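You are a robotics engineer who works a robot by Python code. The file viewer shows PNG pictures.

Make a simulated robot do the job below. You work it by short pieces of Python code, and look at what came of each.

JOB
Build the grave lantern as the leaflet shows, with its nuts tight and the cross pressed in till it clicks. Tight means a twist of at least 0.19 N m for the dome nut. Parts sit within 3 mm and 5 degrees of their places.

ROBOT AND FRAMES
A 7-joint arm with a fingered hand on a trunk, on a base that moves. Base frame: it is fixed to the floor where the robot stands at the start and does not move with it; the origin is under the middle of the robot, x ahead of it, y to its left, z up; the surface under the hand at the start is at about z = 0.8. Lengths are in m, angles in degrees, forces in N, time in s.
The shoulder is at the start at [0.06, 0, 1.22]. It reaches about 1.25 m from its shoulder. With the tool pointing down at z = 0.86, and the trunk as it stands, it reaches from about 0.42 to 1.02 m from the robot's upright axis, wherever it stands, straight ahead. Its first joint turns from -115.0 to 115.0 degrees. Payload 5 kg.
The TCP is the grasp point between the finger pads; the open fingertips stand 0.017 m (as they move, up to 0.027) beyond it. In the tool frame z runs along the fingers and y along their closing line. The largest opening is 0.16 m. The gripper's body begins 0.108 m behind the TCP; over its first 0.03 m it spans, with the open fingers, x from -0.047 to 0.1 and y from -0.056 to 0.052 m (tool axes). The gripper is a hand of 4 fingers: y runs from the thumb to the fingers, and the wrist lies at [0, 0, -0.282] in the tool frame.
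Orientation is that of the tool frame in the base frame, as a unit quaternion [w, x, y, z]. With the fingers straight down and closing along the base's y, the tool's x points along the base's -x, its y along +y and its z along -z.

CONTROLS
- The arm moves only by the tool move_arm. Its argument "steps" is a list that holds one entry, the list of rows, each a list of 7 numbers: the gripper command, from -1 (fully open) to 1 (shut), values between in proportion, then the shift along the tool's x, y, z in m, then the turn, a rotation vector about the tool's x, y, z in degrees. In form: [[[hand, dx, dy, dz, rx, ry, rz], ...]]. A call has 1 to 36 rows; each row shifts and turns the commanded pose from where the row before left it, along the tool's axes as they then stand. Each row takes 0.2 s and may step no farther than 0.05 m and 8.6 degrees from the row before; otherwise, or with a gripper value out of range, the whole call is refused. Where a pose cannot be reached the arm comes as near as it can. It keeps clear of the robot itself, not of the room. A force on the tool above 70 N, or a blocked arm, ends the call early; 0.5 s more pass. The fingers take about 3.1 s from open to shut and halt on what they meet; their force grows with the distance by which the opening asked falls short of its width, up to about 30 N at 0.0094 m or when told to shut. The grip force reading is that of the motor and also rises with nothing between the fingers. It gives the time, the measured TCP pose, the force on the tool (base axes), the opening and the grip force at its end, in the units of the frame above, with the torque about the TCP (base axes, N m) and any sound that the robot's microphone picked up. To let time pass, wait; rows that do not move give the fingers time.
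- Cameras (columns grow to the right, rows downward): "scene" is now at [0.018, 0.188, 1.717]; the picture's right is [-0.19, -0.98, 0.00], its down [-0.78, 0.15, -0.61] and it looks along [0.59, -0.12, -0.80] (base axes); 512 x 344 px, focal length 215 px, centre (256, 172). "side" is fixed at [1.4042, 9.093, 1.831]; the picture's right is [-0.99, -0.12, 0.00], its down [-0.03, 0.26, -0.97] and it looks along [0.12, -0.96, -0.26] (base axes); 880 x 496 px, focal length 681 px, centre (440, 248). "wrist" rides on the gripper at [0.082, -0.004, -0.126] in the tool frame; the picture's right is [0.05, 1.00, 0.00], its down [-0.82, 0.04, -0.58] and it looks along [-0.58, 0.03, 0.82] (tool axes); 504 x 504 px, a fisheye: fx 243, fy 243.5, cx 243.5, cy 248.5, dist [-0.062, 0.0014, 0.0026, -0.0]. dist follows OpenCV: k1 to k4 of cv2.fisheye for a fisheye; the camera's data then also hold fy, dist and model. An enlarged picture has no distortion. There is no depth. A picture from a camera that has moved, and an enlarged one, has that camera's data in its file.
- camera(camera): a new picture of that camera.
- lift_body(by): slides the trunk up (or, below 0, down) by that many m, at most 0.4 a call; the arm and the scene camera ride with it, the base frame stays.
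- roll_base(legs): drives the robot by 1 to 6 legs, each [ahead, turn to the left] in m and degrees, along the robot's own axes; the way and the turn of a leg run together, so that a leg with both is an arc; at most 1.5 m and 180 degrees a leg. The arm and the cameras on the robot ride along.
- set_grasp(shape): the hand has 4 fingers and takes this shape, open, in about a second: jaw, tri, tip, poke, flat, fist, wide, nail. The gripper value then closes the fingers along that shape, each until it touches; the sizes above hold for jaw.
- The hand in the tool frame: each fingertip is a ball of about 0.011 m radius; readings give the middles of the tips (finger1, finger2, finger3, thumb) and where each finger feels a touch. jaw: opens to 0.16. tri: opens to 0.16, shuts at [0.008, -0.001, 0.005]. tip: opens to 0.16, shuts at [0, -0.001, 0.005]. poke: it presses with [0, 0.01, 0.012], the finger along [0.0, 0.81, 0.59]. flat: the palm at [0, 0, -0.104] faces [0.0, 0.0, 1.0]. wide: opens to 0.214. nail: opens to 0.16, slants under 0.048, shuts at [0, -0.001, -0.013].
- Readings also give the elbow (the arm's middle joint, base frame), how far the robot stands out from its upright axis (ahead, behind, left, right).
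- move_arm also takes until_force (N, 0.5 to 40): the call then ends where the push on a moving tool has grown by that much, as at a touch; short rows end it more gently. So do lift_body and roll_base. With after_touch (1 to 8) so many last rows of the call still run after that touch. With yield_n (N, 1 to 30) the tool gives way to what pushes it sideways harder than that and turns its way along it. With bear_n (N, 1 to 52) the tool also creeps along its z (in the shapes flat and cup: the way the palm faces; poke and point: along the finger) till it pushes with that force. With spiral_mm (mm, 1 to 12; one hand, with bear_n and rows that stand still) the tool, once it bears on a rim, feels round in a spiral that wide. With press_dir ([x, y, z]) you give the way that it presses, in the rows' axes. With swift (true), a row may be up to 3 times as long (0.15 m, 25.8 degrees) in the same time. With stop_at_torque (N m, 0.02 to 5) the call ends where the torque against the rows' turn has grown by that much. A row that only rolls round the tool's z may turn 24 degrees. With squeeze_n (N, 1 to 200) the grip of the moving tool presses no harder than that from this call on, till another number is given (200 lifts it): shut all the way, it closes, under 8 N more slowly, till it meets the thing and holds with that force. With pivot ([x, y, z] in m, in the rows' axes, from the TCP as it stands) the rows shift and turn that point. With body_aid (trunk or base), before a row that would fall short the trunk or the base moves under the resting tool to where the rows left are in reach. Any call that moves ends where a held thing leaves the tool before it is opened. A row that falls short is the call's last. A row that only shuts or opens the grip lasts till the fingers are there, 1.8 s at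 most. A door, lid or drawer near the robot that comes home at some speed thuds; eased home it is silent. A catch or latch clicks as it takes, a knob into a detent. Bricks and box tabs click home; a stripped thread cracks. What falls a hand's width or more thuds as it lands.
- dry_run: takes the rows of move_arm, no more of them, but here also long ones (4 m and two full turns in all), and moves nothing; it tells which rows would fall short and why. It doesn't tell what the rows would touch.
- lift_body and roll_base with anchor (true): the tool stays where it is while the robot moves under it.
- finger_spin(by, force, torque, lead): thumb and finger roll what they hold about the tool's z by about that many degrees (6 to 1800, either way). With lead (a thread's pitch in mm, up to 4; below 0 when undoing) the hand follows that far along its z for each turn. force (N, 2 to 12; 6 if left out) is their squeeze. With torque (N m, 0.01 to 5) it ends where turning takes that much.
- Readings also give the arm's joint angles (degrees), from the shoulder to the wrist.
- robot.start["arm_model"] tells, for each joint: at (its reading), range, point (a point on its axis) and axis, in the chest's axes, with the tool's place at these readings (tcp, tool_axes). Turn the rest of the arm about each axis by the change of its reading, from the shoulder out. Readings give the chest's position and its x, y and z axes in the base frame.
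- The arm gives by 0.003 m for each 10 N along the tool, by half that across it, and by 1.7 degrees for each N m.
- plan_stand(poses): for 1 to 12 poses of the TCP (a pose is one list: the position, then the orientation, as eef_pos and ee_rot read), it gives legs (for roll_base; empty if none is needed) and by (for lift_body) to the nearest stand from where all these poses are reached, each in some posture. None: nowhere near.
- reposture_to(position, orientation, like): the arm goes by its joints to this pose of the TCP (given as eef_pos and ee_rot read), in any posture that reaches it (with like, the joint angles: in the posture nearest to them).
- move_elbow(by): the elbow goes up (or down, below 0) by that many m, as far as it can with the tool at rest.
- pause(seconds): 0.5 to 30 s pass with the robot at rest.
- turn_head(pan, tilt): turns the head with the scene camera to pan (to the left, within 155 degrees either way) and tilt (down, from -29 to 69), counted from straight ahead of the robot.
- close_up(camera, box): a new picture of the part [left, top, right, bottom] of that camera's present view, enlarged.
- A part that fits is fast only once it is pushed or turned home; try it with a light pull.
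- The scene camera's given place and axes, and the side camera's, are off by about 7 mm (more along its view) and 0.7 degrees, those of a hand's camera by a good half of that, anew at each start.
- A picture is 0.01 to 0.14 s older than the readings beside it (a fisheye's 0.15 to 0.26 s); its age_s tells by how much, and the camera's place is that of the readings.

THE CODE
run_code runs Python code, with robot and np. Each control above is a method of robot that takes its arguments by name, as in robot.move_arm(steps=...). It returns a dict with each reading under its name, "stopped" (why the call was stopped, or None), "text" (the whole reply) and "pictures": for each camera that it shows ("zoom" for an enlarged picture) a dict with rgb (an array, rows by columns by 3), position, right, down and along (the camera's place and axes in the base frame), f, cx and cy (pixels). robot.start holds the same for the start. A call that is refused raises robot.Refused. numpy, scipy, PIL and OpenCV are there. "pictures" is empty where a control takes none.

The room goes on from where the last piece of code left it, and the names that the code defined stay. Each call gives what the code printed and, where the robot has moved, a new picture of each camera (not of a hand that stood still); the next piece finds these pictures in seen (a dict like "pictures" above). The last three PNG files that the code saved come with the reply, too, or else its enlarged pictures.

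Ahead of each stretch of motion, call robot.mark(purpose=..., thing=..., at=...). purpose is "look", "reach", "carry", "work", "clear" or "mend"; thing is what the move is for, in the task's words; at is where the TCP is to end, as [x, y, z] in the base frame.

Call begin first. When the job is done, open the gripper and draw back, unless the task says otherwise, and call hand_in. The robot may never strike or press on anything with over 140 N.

Request:
begin()

```text
The code runs in /workdir/runs/start0.
time_s: 0.0
eef_pos: [0.6356, -0.0692, 1.1297]
ee_rot: [0.0, -0.001, 1.0, -0.001]
contact_force: [0.0, 0.2, 0.3]
moment: [-0.01, 0.0, -0.01]
width: 0.1602
gripper_force: 0.1
shape: jaw
fingertips: [[0.0304, 0.09, 0.007], [0.0001, 0.0902, 0.0071], [-0.0296, 0.0905, 0.0064], [0.0006, -0.0921, 0.0038]]
joint angles: [27.6, 20.3, 24.9, 112.0, -10.9, 50.0, -87.0]
elbow: [0.2563, -0.0785, 1.6754]
trunk travel left (down, up): [-0.575, 0.415]
robot x, y, heading: [-0.0034, 0.0003, 0.2]
stands out: [0.69, 0.31, 0.35, 0.35]
chest position: [0.0007, -0.0011, 1.2197]
chest axes: [[1.0, 0.0, -0.0001], [0.0, 1.0, 0.0], [0.0001, 0.0, 1.0]]
head pan, tilt: [-11.1, 52.7]
at 0 s; pictures: scene, wrist, side
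```

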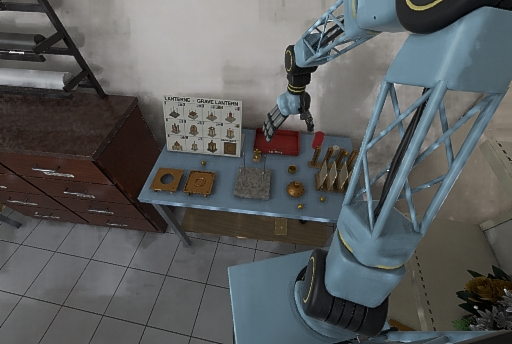

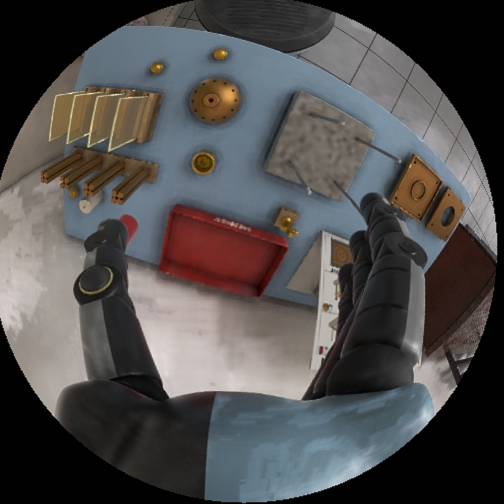

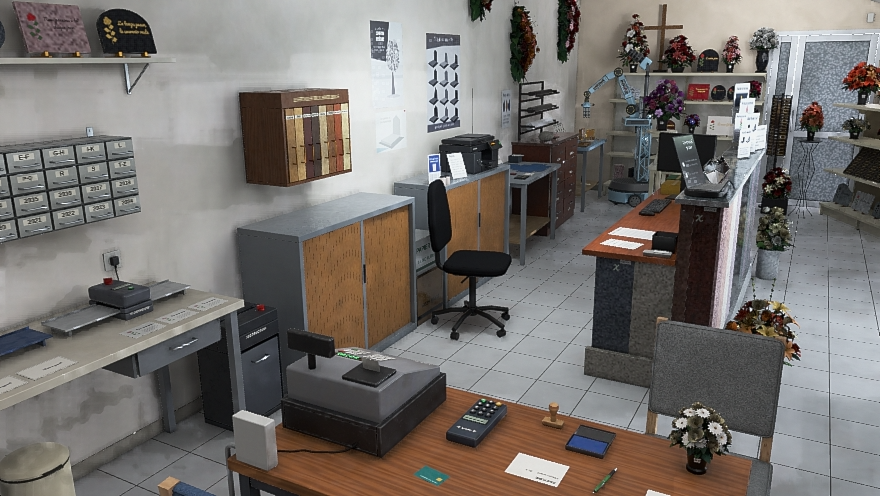

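```python
from PIL import Image
import cv2, json
print(robot.start.keys())
print(robot.start["arm_model"])
def save(p,name,scale=1):
    im=Image.fromarray(np.asarray(p['rgb']).astype(np.uint8))
    if scale!=1: im=im.resize((int(im.width*scale),int(im.height*scale)),Image.LANCZOS)
    im.save(name)
r=robot.close_up(camera="scene",box=[160,90,250,160])
print(r['text'])
p=r['pictures']['zoom']; print({k:v for k,v in p.items() if k!='rgb'}, p['rgb'].shape)
save(p,'leaf.png')
r=robot.close_up(camera="scene",box=[140,140,260,220]); save(r['pictures']['zoom'],'a.png')
r=robot.close_up(camera="scene",box=[245,125,365,220]); save(r['pictures']['zoom'],'b.png')
```

```text
dict_keys(['stopped', 'text', 'time_s', 'eef_pos', 'ee_rot', 'contact_force', 'moment', 'width', 'gripper_force', 'shape', 'fingertips', 'joint angles', 'elbow', 'trunk travel left (down, up)', 'robot x, y, heading', 'stands out', 'chest position', 'chest axes', 'head pan, tilt', 'pictures', 'arm_model'])
{'at': [27.62, 20.28, 24.94, 111.98, -10.94, 50.0, -86.98], 'range': [[-112.0, 112.0], [-18.0, 155.0], [-147.0, 147.0], [2.0, 147.0], [-164.0, 164.0], [-115.0, 115.0], [-172.0, 172.0]], 'point': [[0.0599, 0.0, -0.0999], [0.0599, 0.0, 0.0001], [0.1059, -0.0241, 0.1406], [0.2542, -0.0812, 0.4548], [0.3947, -0.0819, 0.3925], [0.6344, -0.0691, 0.1911], [0.6345, -0.069, 0.1211]], 'axis': [[0.0001, 0.0, -1.0], [0.4636, 0.886, 0.0001], [0.3071, -0.1607, 0.938], [0.0699, 0.9868, 0.1462], [0.7651, 0.041, -0.6426], [-0.0528, 0.9986, 0.0008], [0.0003, 0.0008, -1.0]], 'slides': [False, False, False, False, False, False, False], 'tcp': [0.6345, -0.0688, -0.0906], 'tool_axes': [[-1.0, -0.0002, -0.0003], [-0.0002, 1.0, 0.0008], [0.0003, 0.0008, -1.0]]}
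4.91 times; it has an f, cx and cy of its own
{'position': array([0.018, 0.188, 1.717]), 'right': array([-0.1922, -0.9814,  0.    ]), 'down': array([-0.7808,  0.1529, -0.6058]), 'along': array([ 0.5945, -0.1164, -0.7957]), 'f': 1055.6, 'cx': 506.6, 'cy': 403.0, 'age_s': 0.09} (344, 512, 3)
at 0 s; pictures: leaf.png, a.png, b.png
```

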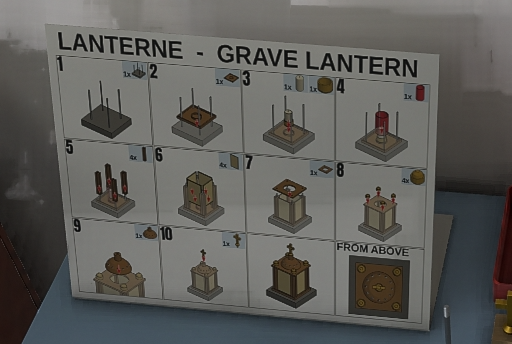

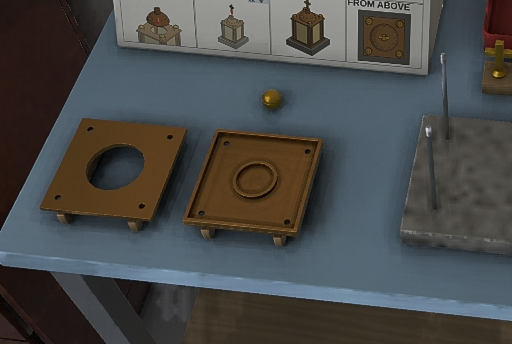

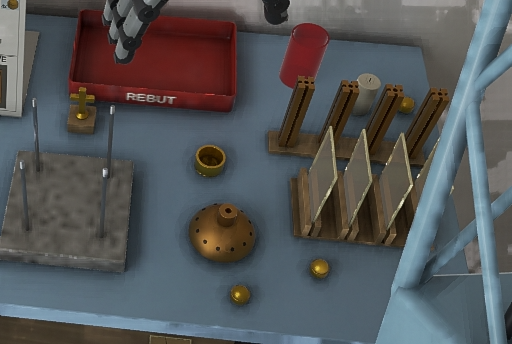

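```python
r=robot.close_up(camera="scene",box=[160,92,245,149]); p=r['pictures']['zoom']; print(r['text'])
im=Image.fromarray(p['rgb']); print(im.size)
im.crop((20,20,270,320)).resize((1250,1500),Image.BICUBIC).save('a.png')
im.crop((250,30,500,330)).resize((1250,1500),Image.BICUBIC).save('b.png')
r=robot.close_up(camera="scene",box=[160,108,245,165]); p=r['pictures']['zoom']; print(r['text'])
im=Image.fromarray(p['rgb']); print(im.size)
im.crop((20,150,500,320)).resize((1920,680),Image.BICUBIC).save('c.png')
```

```text
6.02 times; it has an f, cx and cy of its own
(512, 344)
6.02 times; it has an f, cx and cy of its own
(512, 344)
at 0 s; pictures: a.png, b.png, c.png
```

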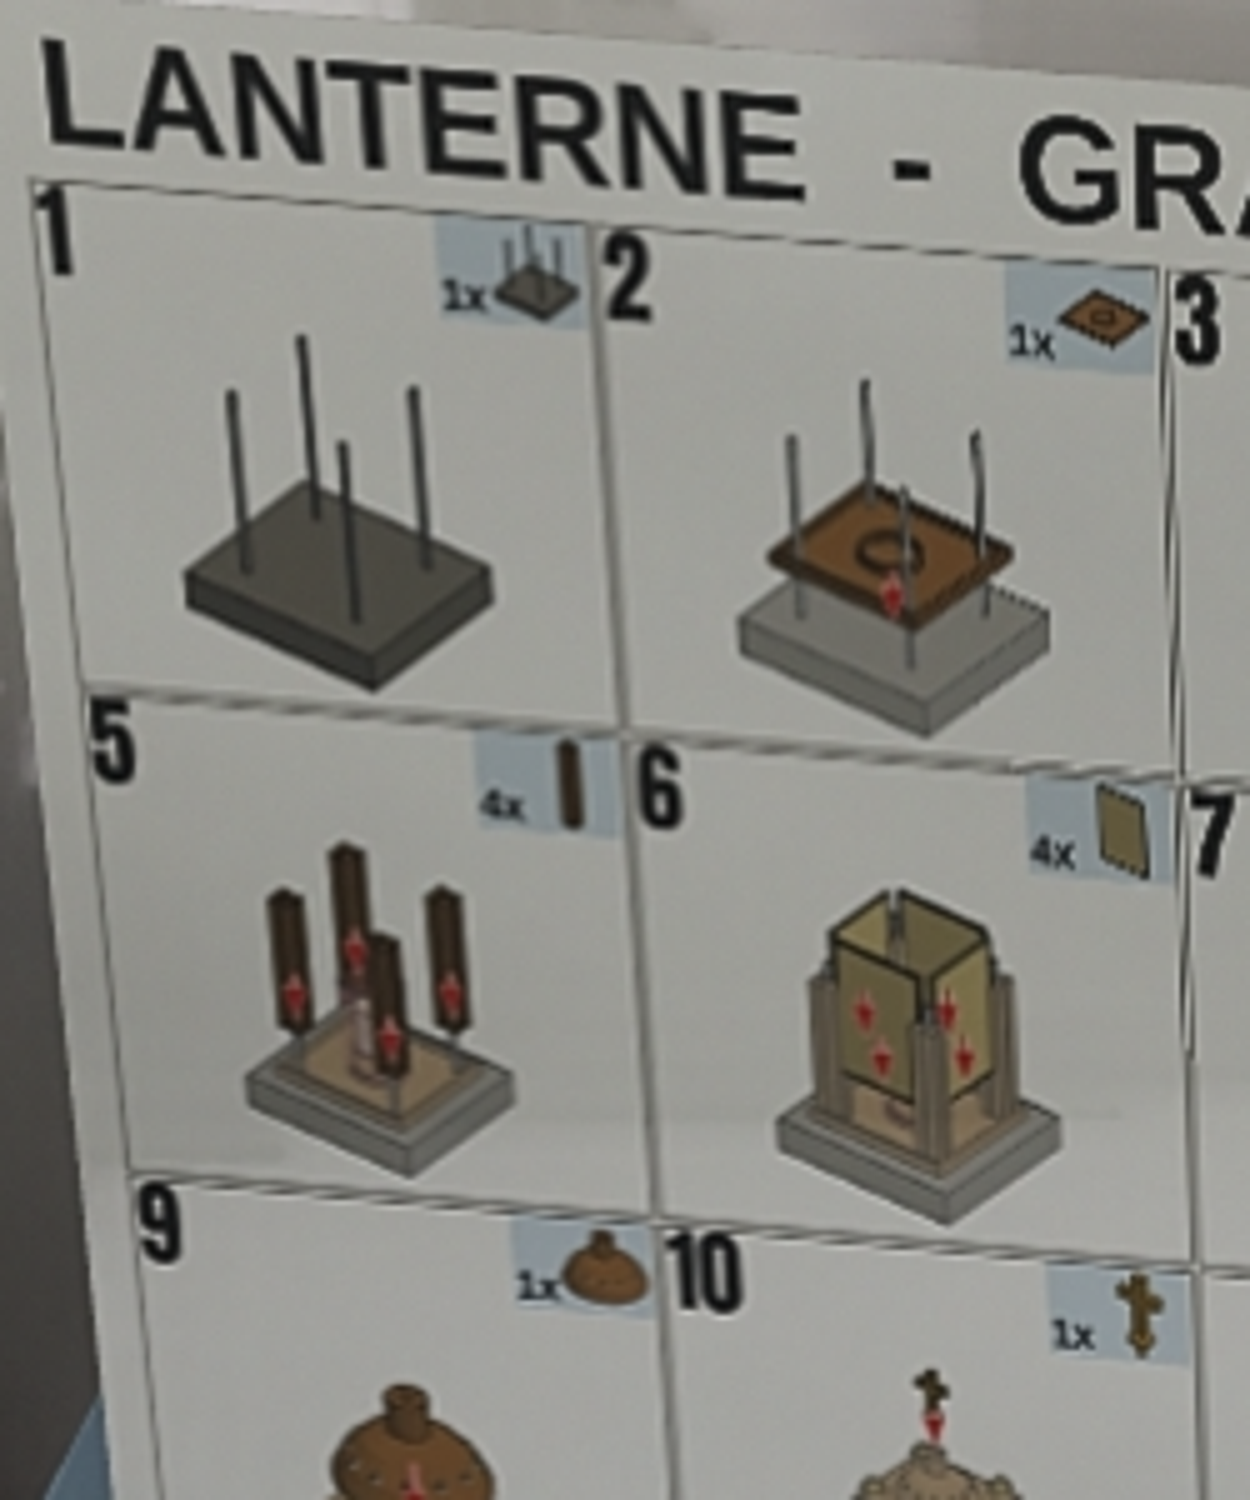

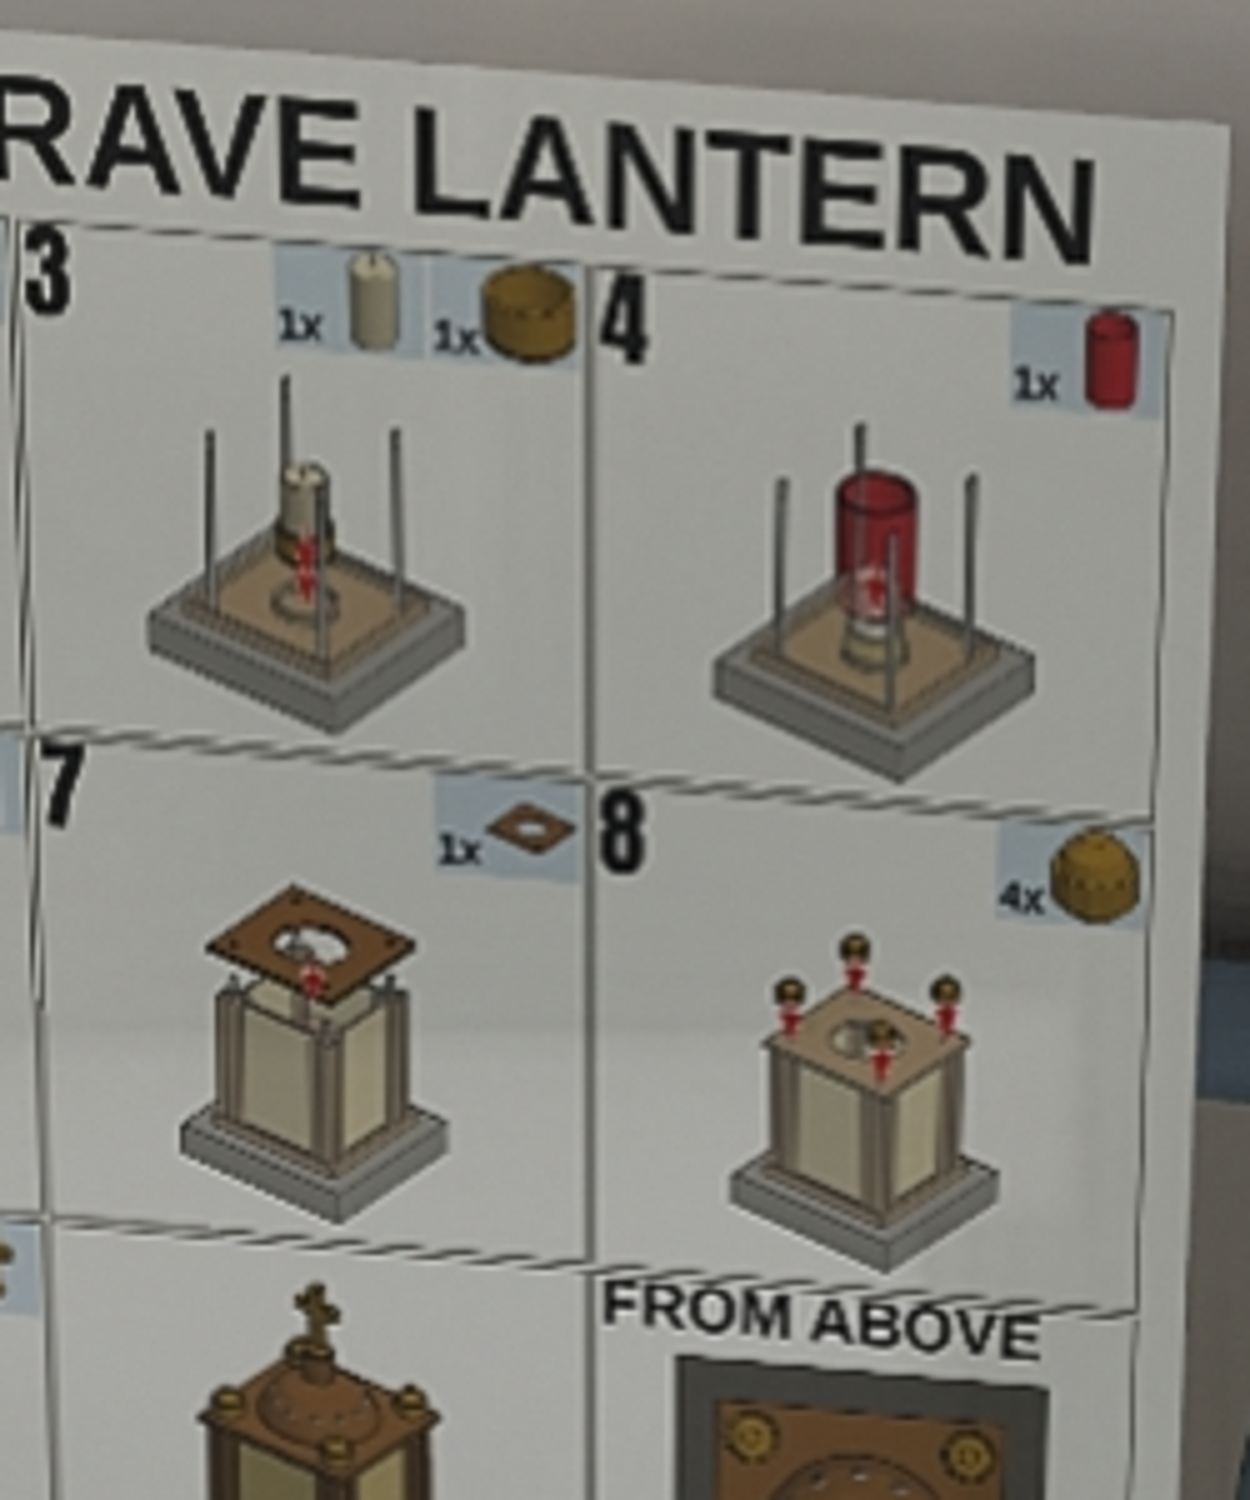

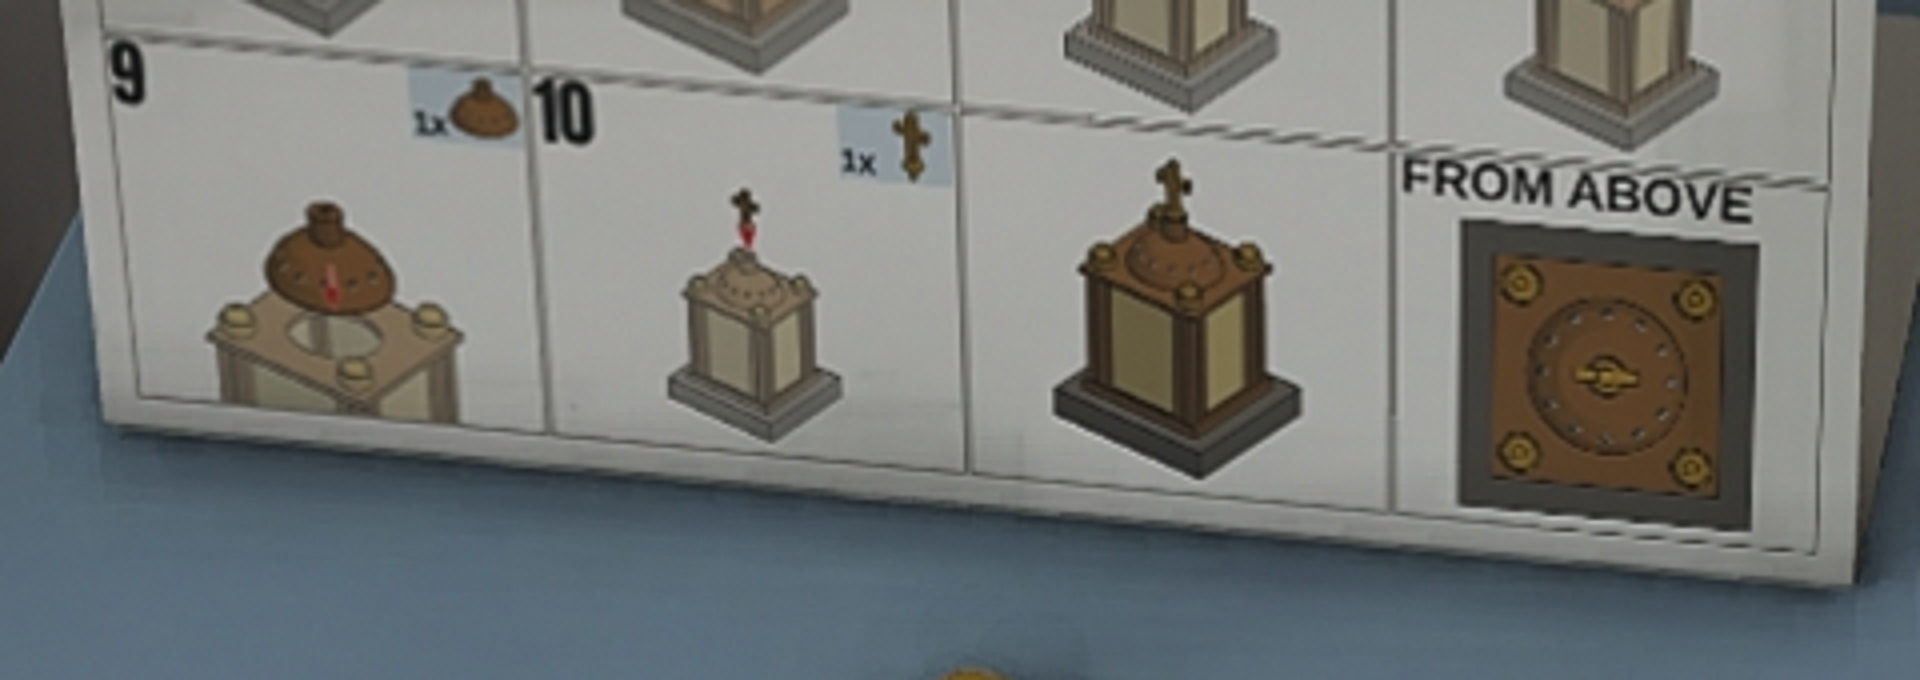

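```python
def zoom(cam,box,name=None,scale=2):
    r=robot.close_up(camera=cam,box=[int(b) for b in box]); p=r['pictures']['zoom']
    if name: save(p,name,scale)
    return p
Z={}
Z['w_panes']=zoom('wrist',[40,70,180,210],'a.png')
Z['w_posts']=zoom('wrist',[35,140,165,270],'b.png')
Z['w_pl']=zoom('wrist',[260,80,410,230],'c.png')
for k,p in Z.items(): print(k,{k:v for k,v in p.items() if k!='rgb'}, p['rgb'].shape)
print({k:v for k,v in robot.start['pictures']['wrist'].items() if k!='rgb'})
```

```text
w_panes {'position': array([ 0.5535, -0.0746,  1.2557]), 'right': array([-5.200e-02,  9.987e-01,  5.000e-04]), 'down': array([0.815 , 0.0421, 0.5779]), 'along': array([ 0.5771,  0.0305, -0.8161]), 'f': 254.5, 'cx': 545.6, 'cy': 545.6, 'age_s': 0.176} (504, 504, 3)
w_posts {'position': array([ 0.5535, -0.0746,  1.2557]), 'right': array([-5.200e-02,  9.987e-01,  5.000e-04]), 'down': array([0.815 , 0.0421, 0.5779]), 'along': array([ 0.5771,  0.0305, -0.8161]), 'f': 442.7, 'cx': 653.6, 'cy': 392.7, 'age_s': 0.176} (504, 504, 3)
w_pl {'position': array([ 0.5535, -0.0746,  1.2557]), 'right': array([-5.200e-02,  9.987e-01,  5.000e-04]), 'down': array([0.815 , 0.0421, 0.5779]), 'along': array([ 0.5771,  0.0305, -0.8161]), 'f': 446.3, 'cx': -29.8, 'cy': 537.8, 'age_s': 0.176} (504, 504, 3)
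{'position': array([ 0.5535, -0.0746,  1.2557]), 'right': array([-5.200e-02,  9.987e-01,  5.000e-04]), 'down': array([0.815 , 0.0421, 0.5779]), 'along': array([ 0.5771,  0.0305, -0.8161]), 'f': 243.0, 'cx': 243.5, 'cy': 248.5, 'fy': 243.5, 'dist': array([-0.062 ,  0.0014,  0.0026, -0.    ]), 'model': 'fisheye', 'age_s': 0.176}
at 0 s; pictures: a.png, b.png, c.png
```

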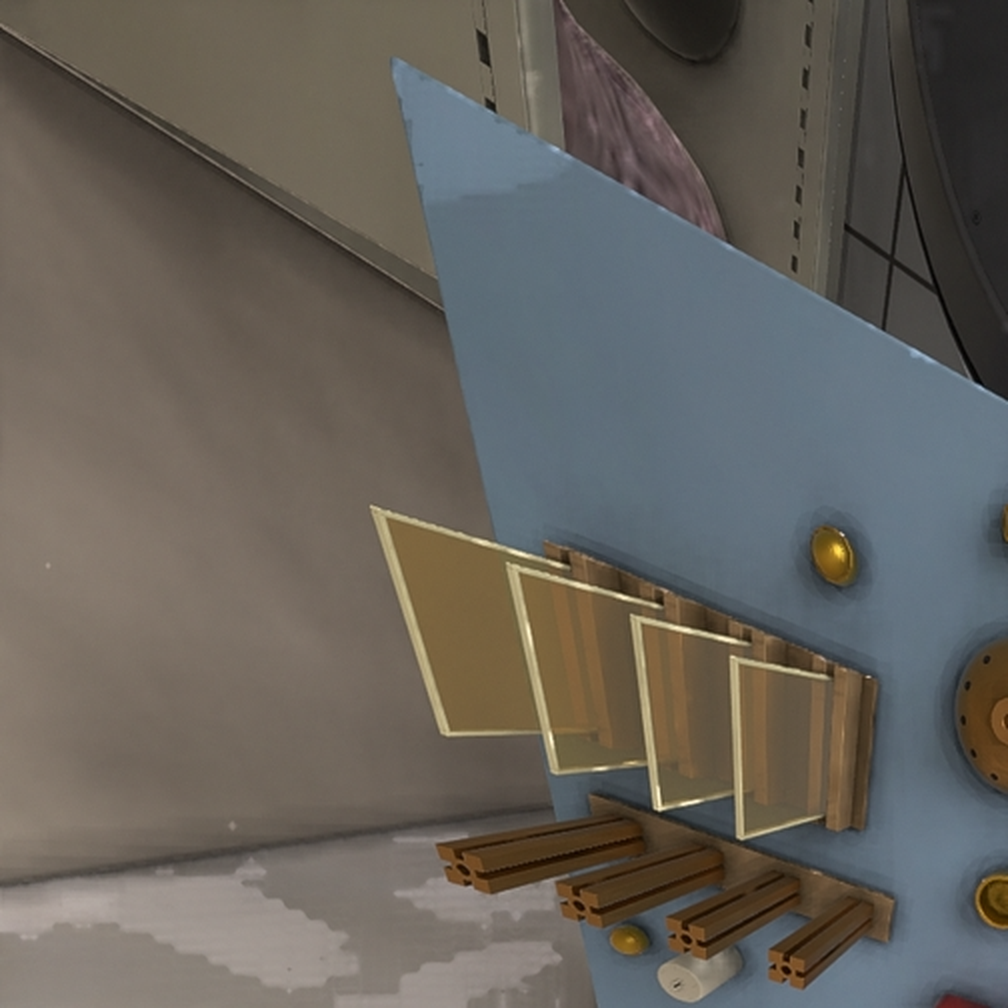

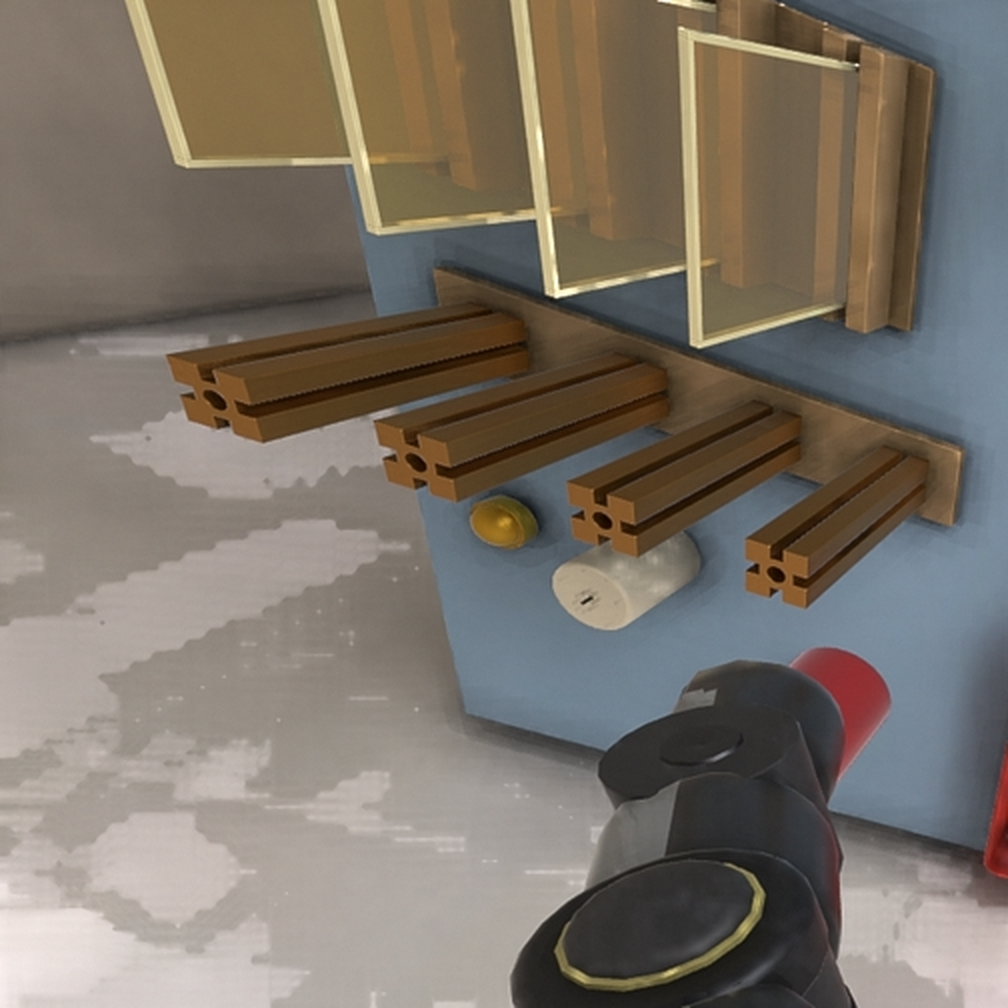

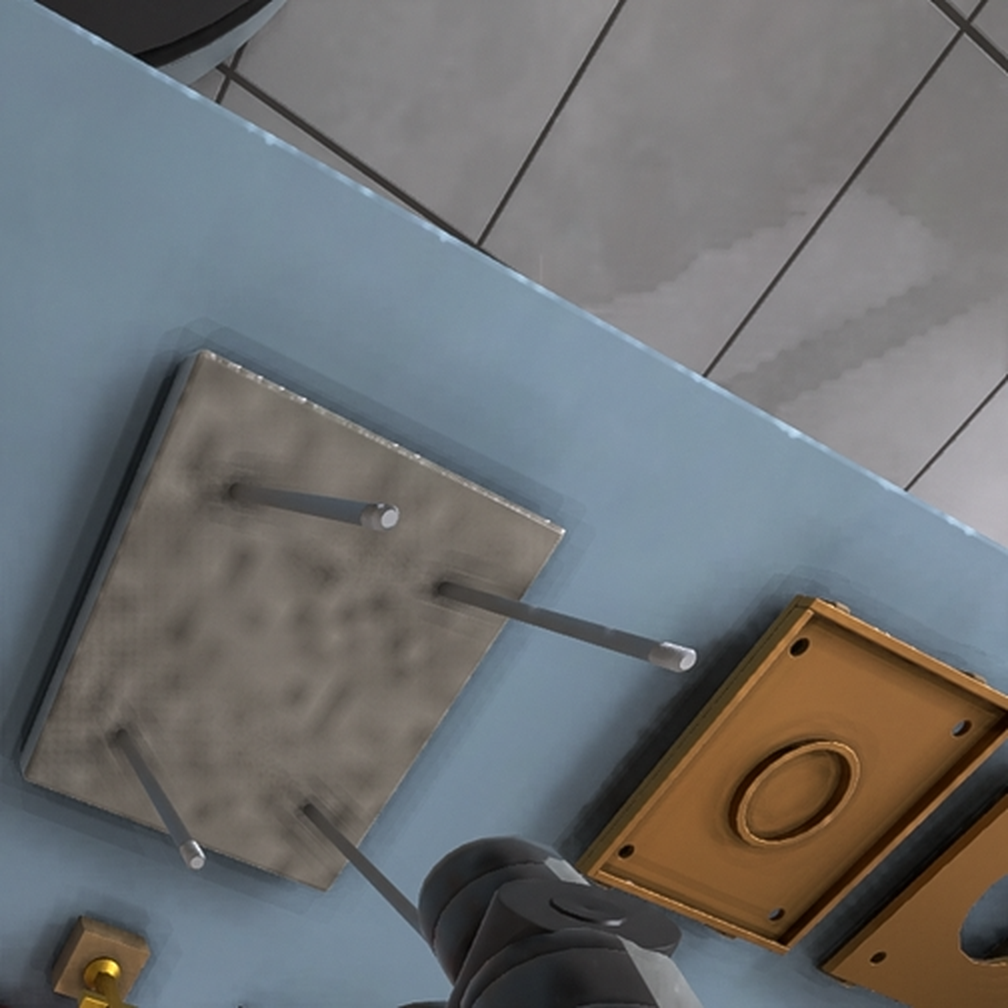

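```python
Z['w_dome']=zoom('wrist',[140,35,260,185],'a.png')
Z['w_cross']=zoom('wrist',[255,175,335,255],'b.png')
Z['w_rods']=zoom('wrist',[265,85,375,205],'c.png')
for k in ['w_dome','w_cross','w_rods']: 
    p=Z[k]; print(k,{k:v for k,v in p.items() if k in('f','cx','cy')})
```

```text
w_dome {'f': 399.5, 'cx': 379.8, 'cy': 611.2}
w_cross {'f': 1366.0, 'cx': -64.7, 'cy': 460.6}
w_rods {'f': 620.0, 'cx': -24.5, 'cy': 616.4}
at 0 s; pictures: a.png, b.png, c.png
```

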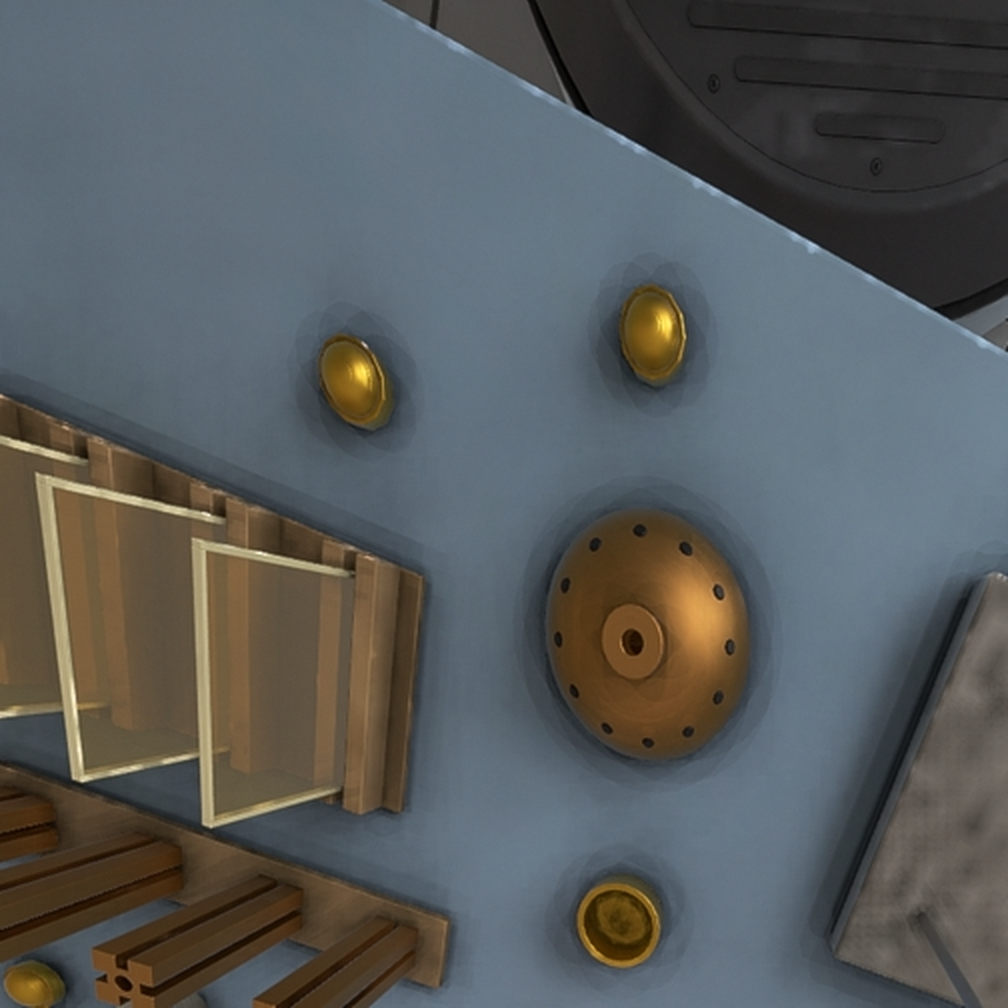

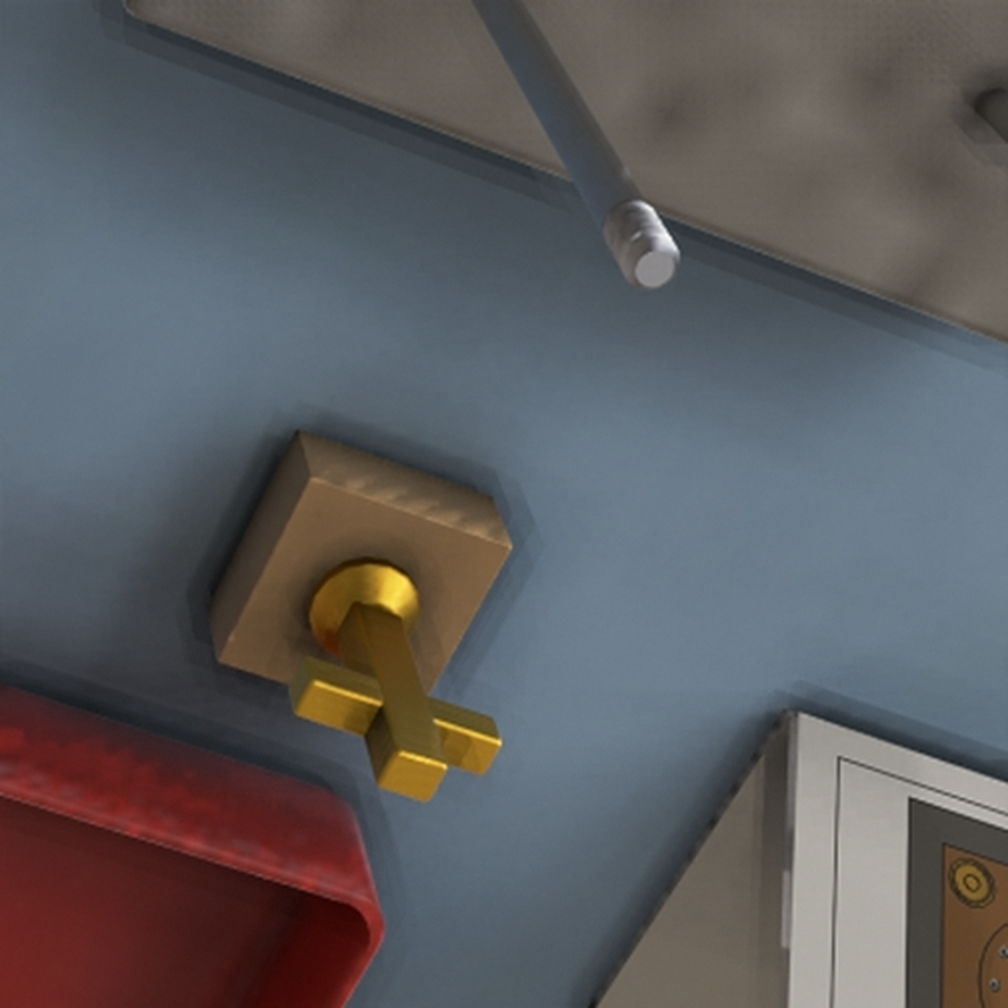

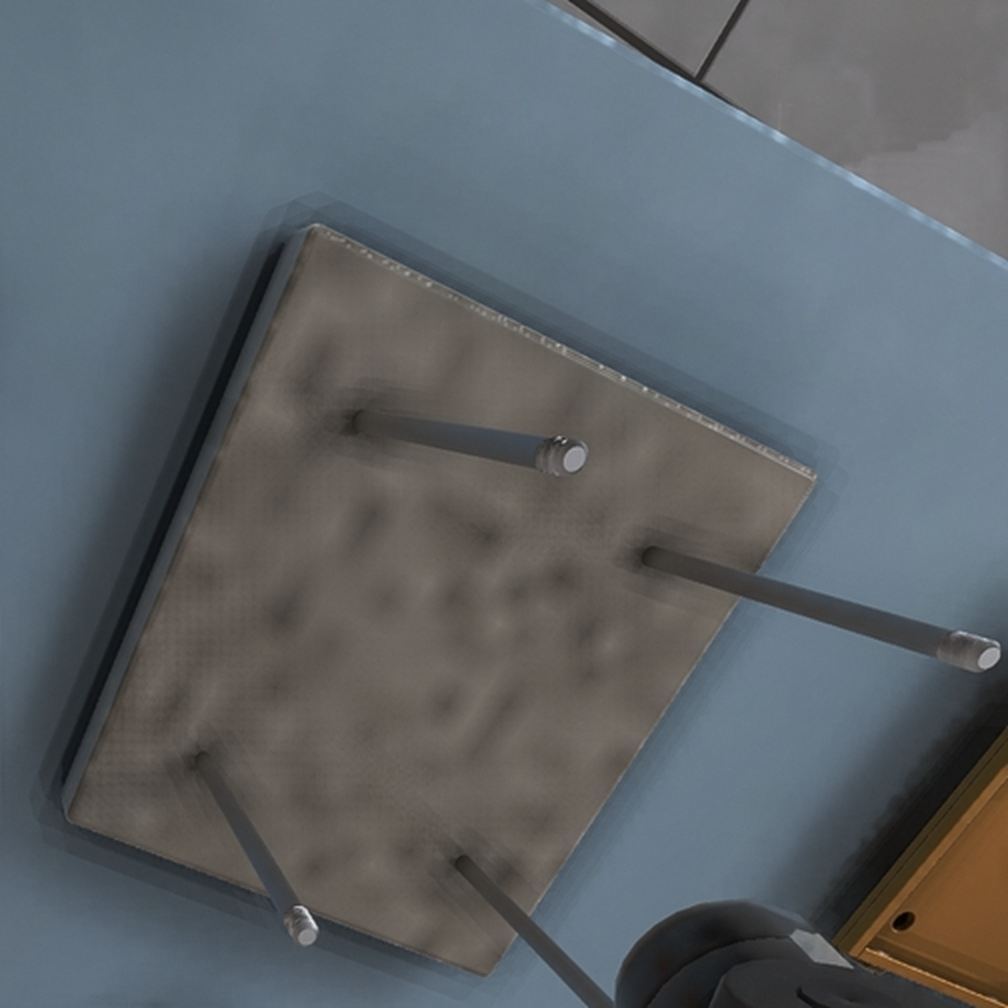

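```python
Z['s_plates']=zoom('scene',[140,150,225,207],'a.png',3)
Z['s_pl']=zoom('scene',[220,143,305,200],'b.png',3)
Z['s_racks']=zoom('scene',[280,128,365,185],'c.png',3)
for k in ['s_plates','s_pl','s_racks']: 
    p=Z[k]; print(k,{k:v for k,v in p.items() if k in('f','cx','cy')})
```

```text
s_plates {'f': 1293.9, 'cx': 698.7, 'cy': 132.8}
s_pl {'f': 1293.9, 'cx': 216.8, 'cy': 175.0}
s_racks {'f': 1293.9, 'cx': -144.6, 'cy': 265.4}
at 0 s; pictures: a.png, b.png, c.png
```

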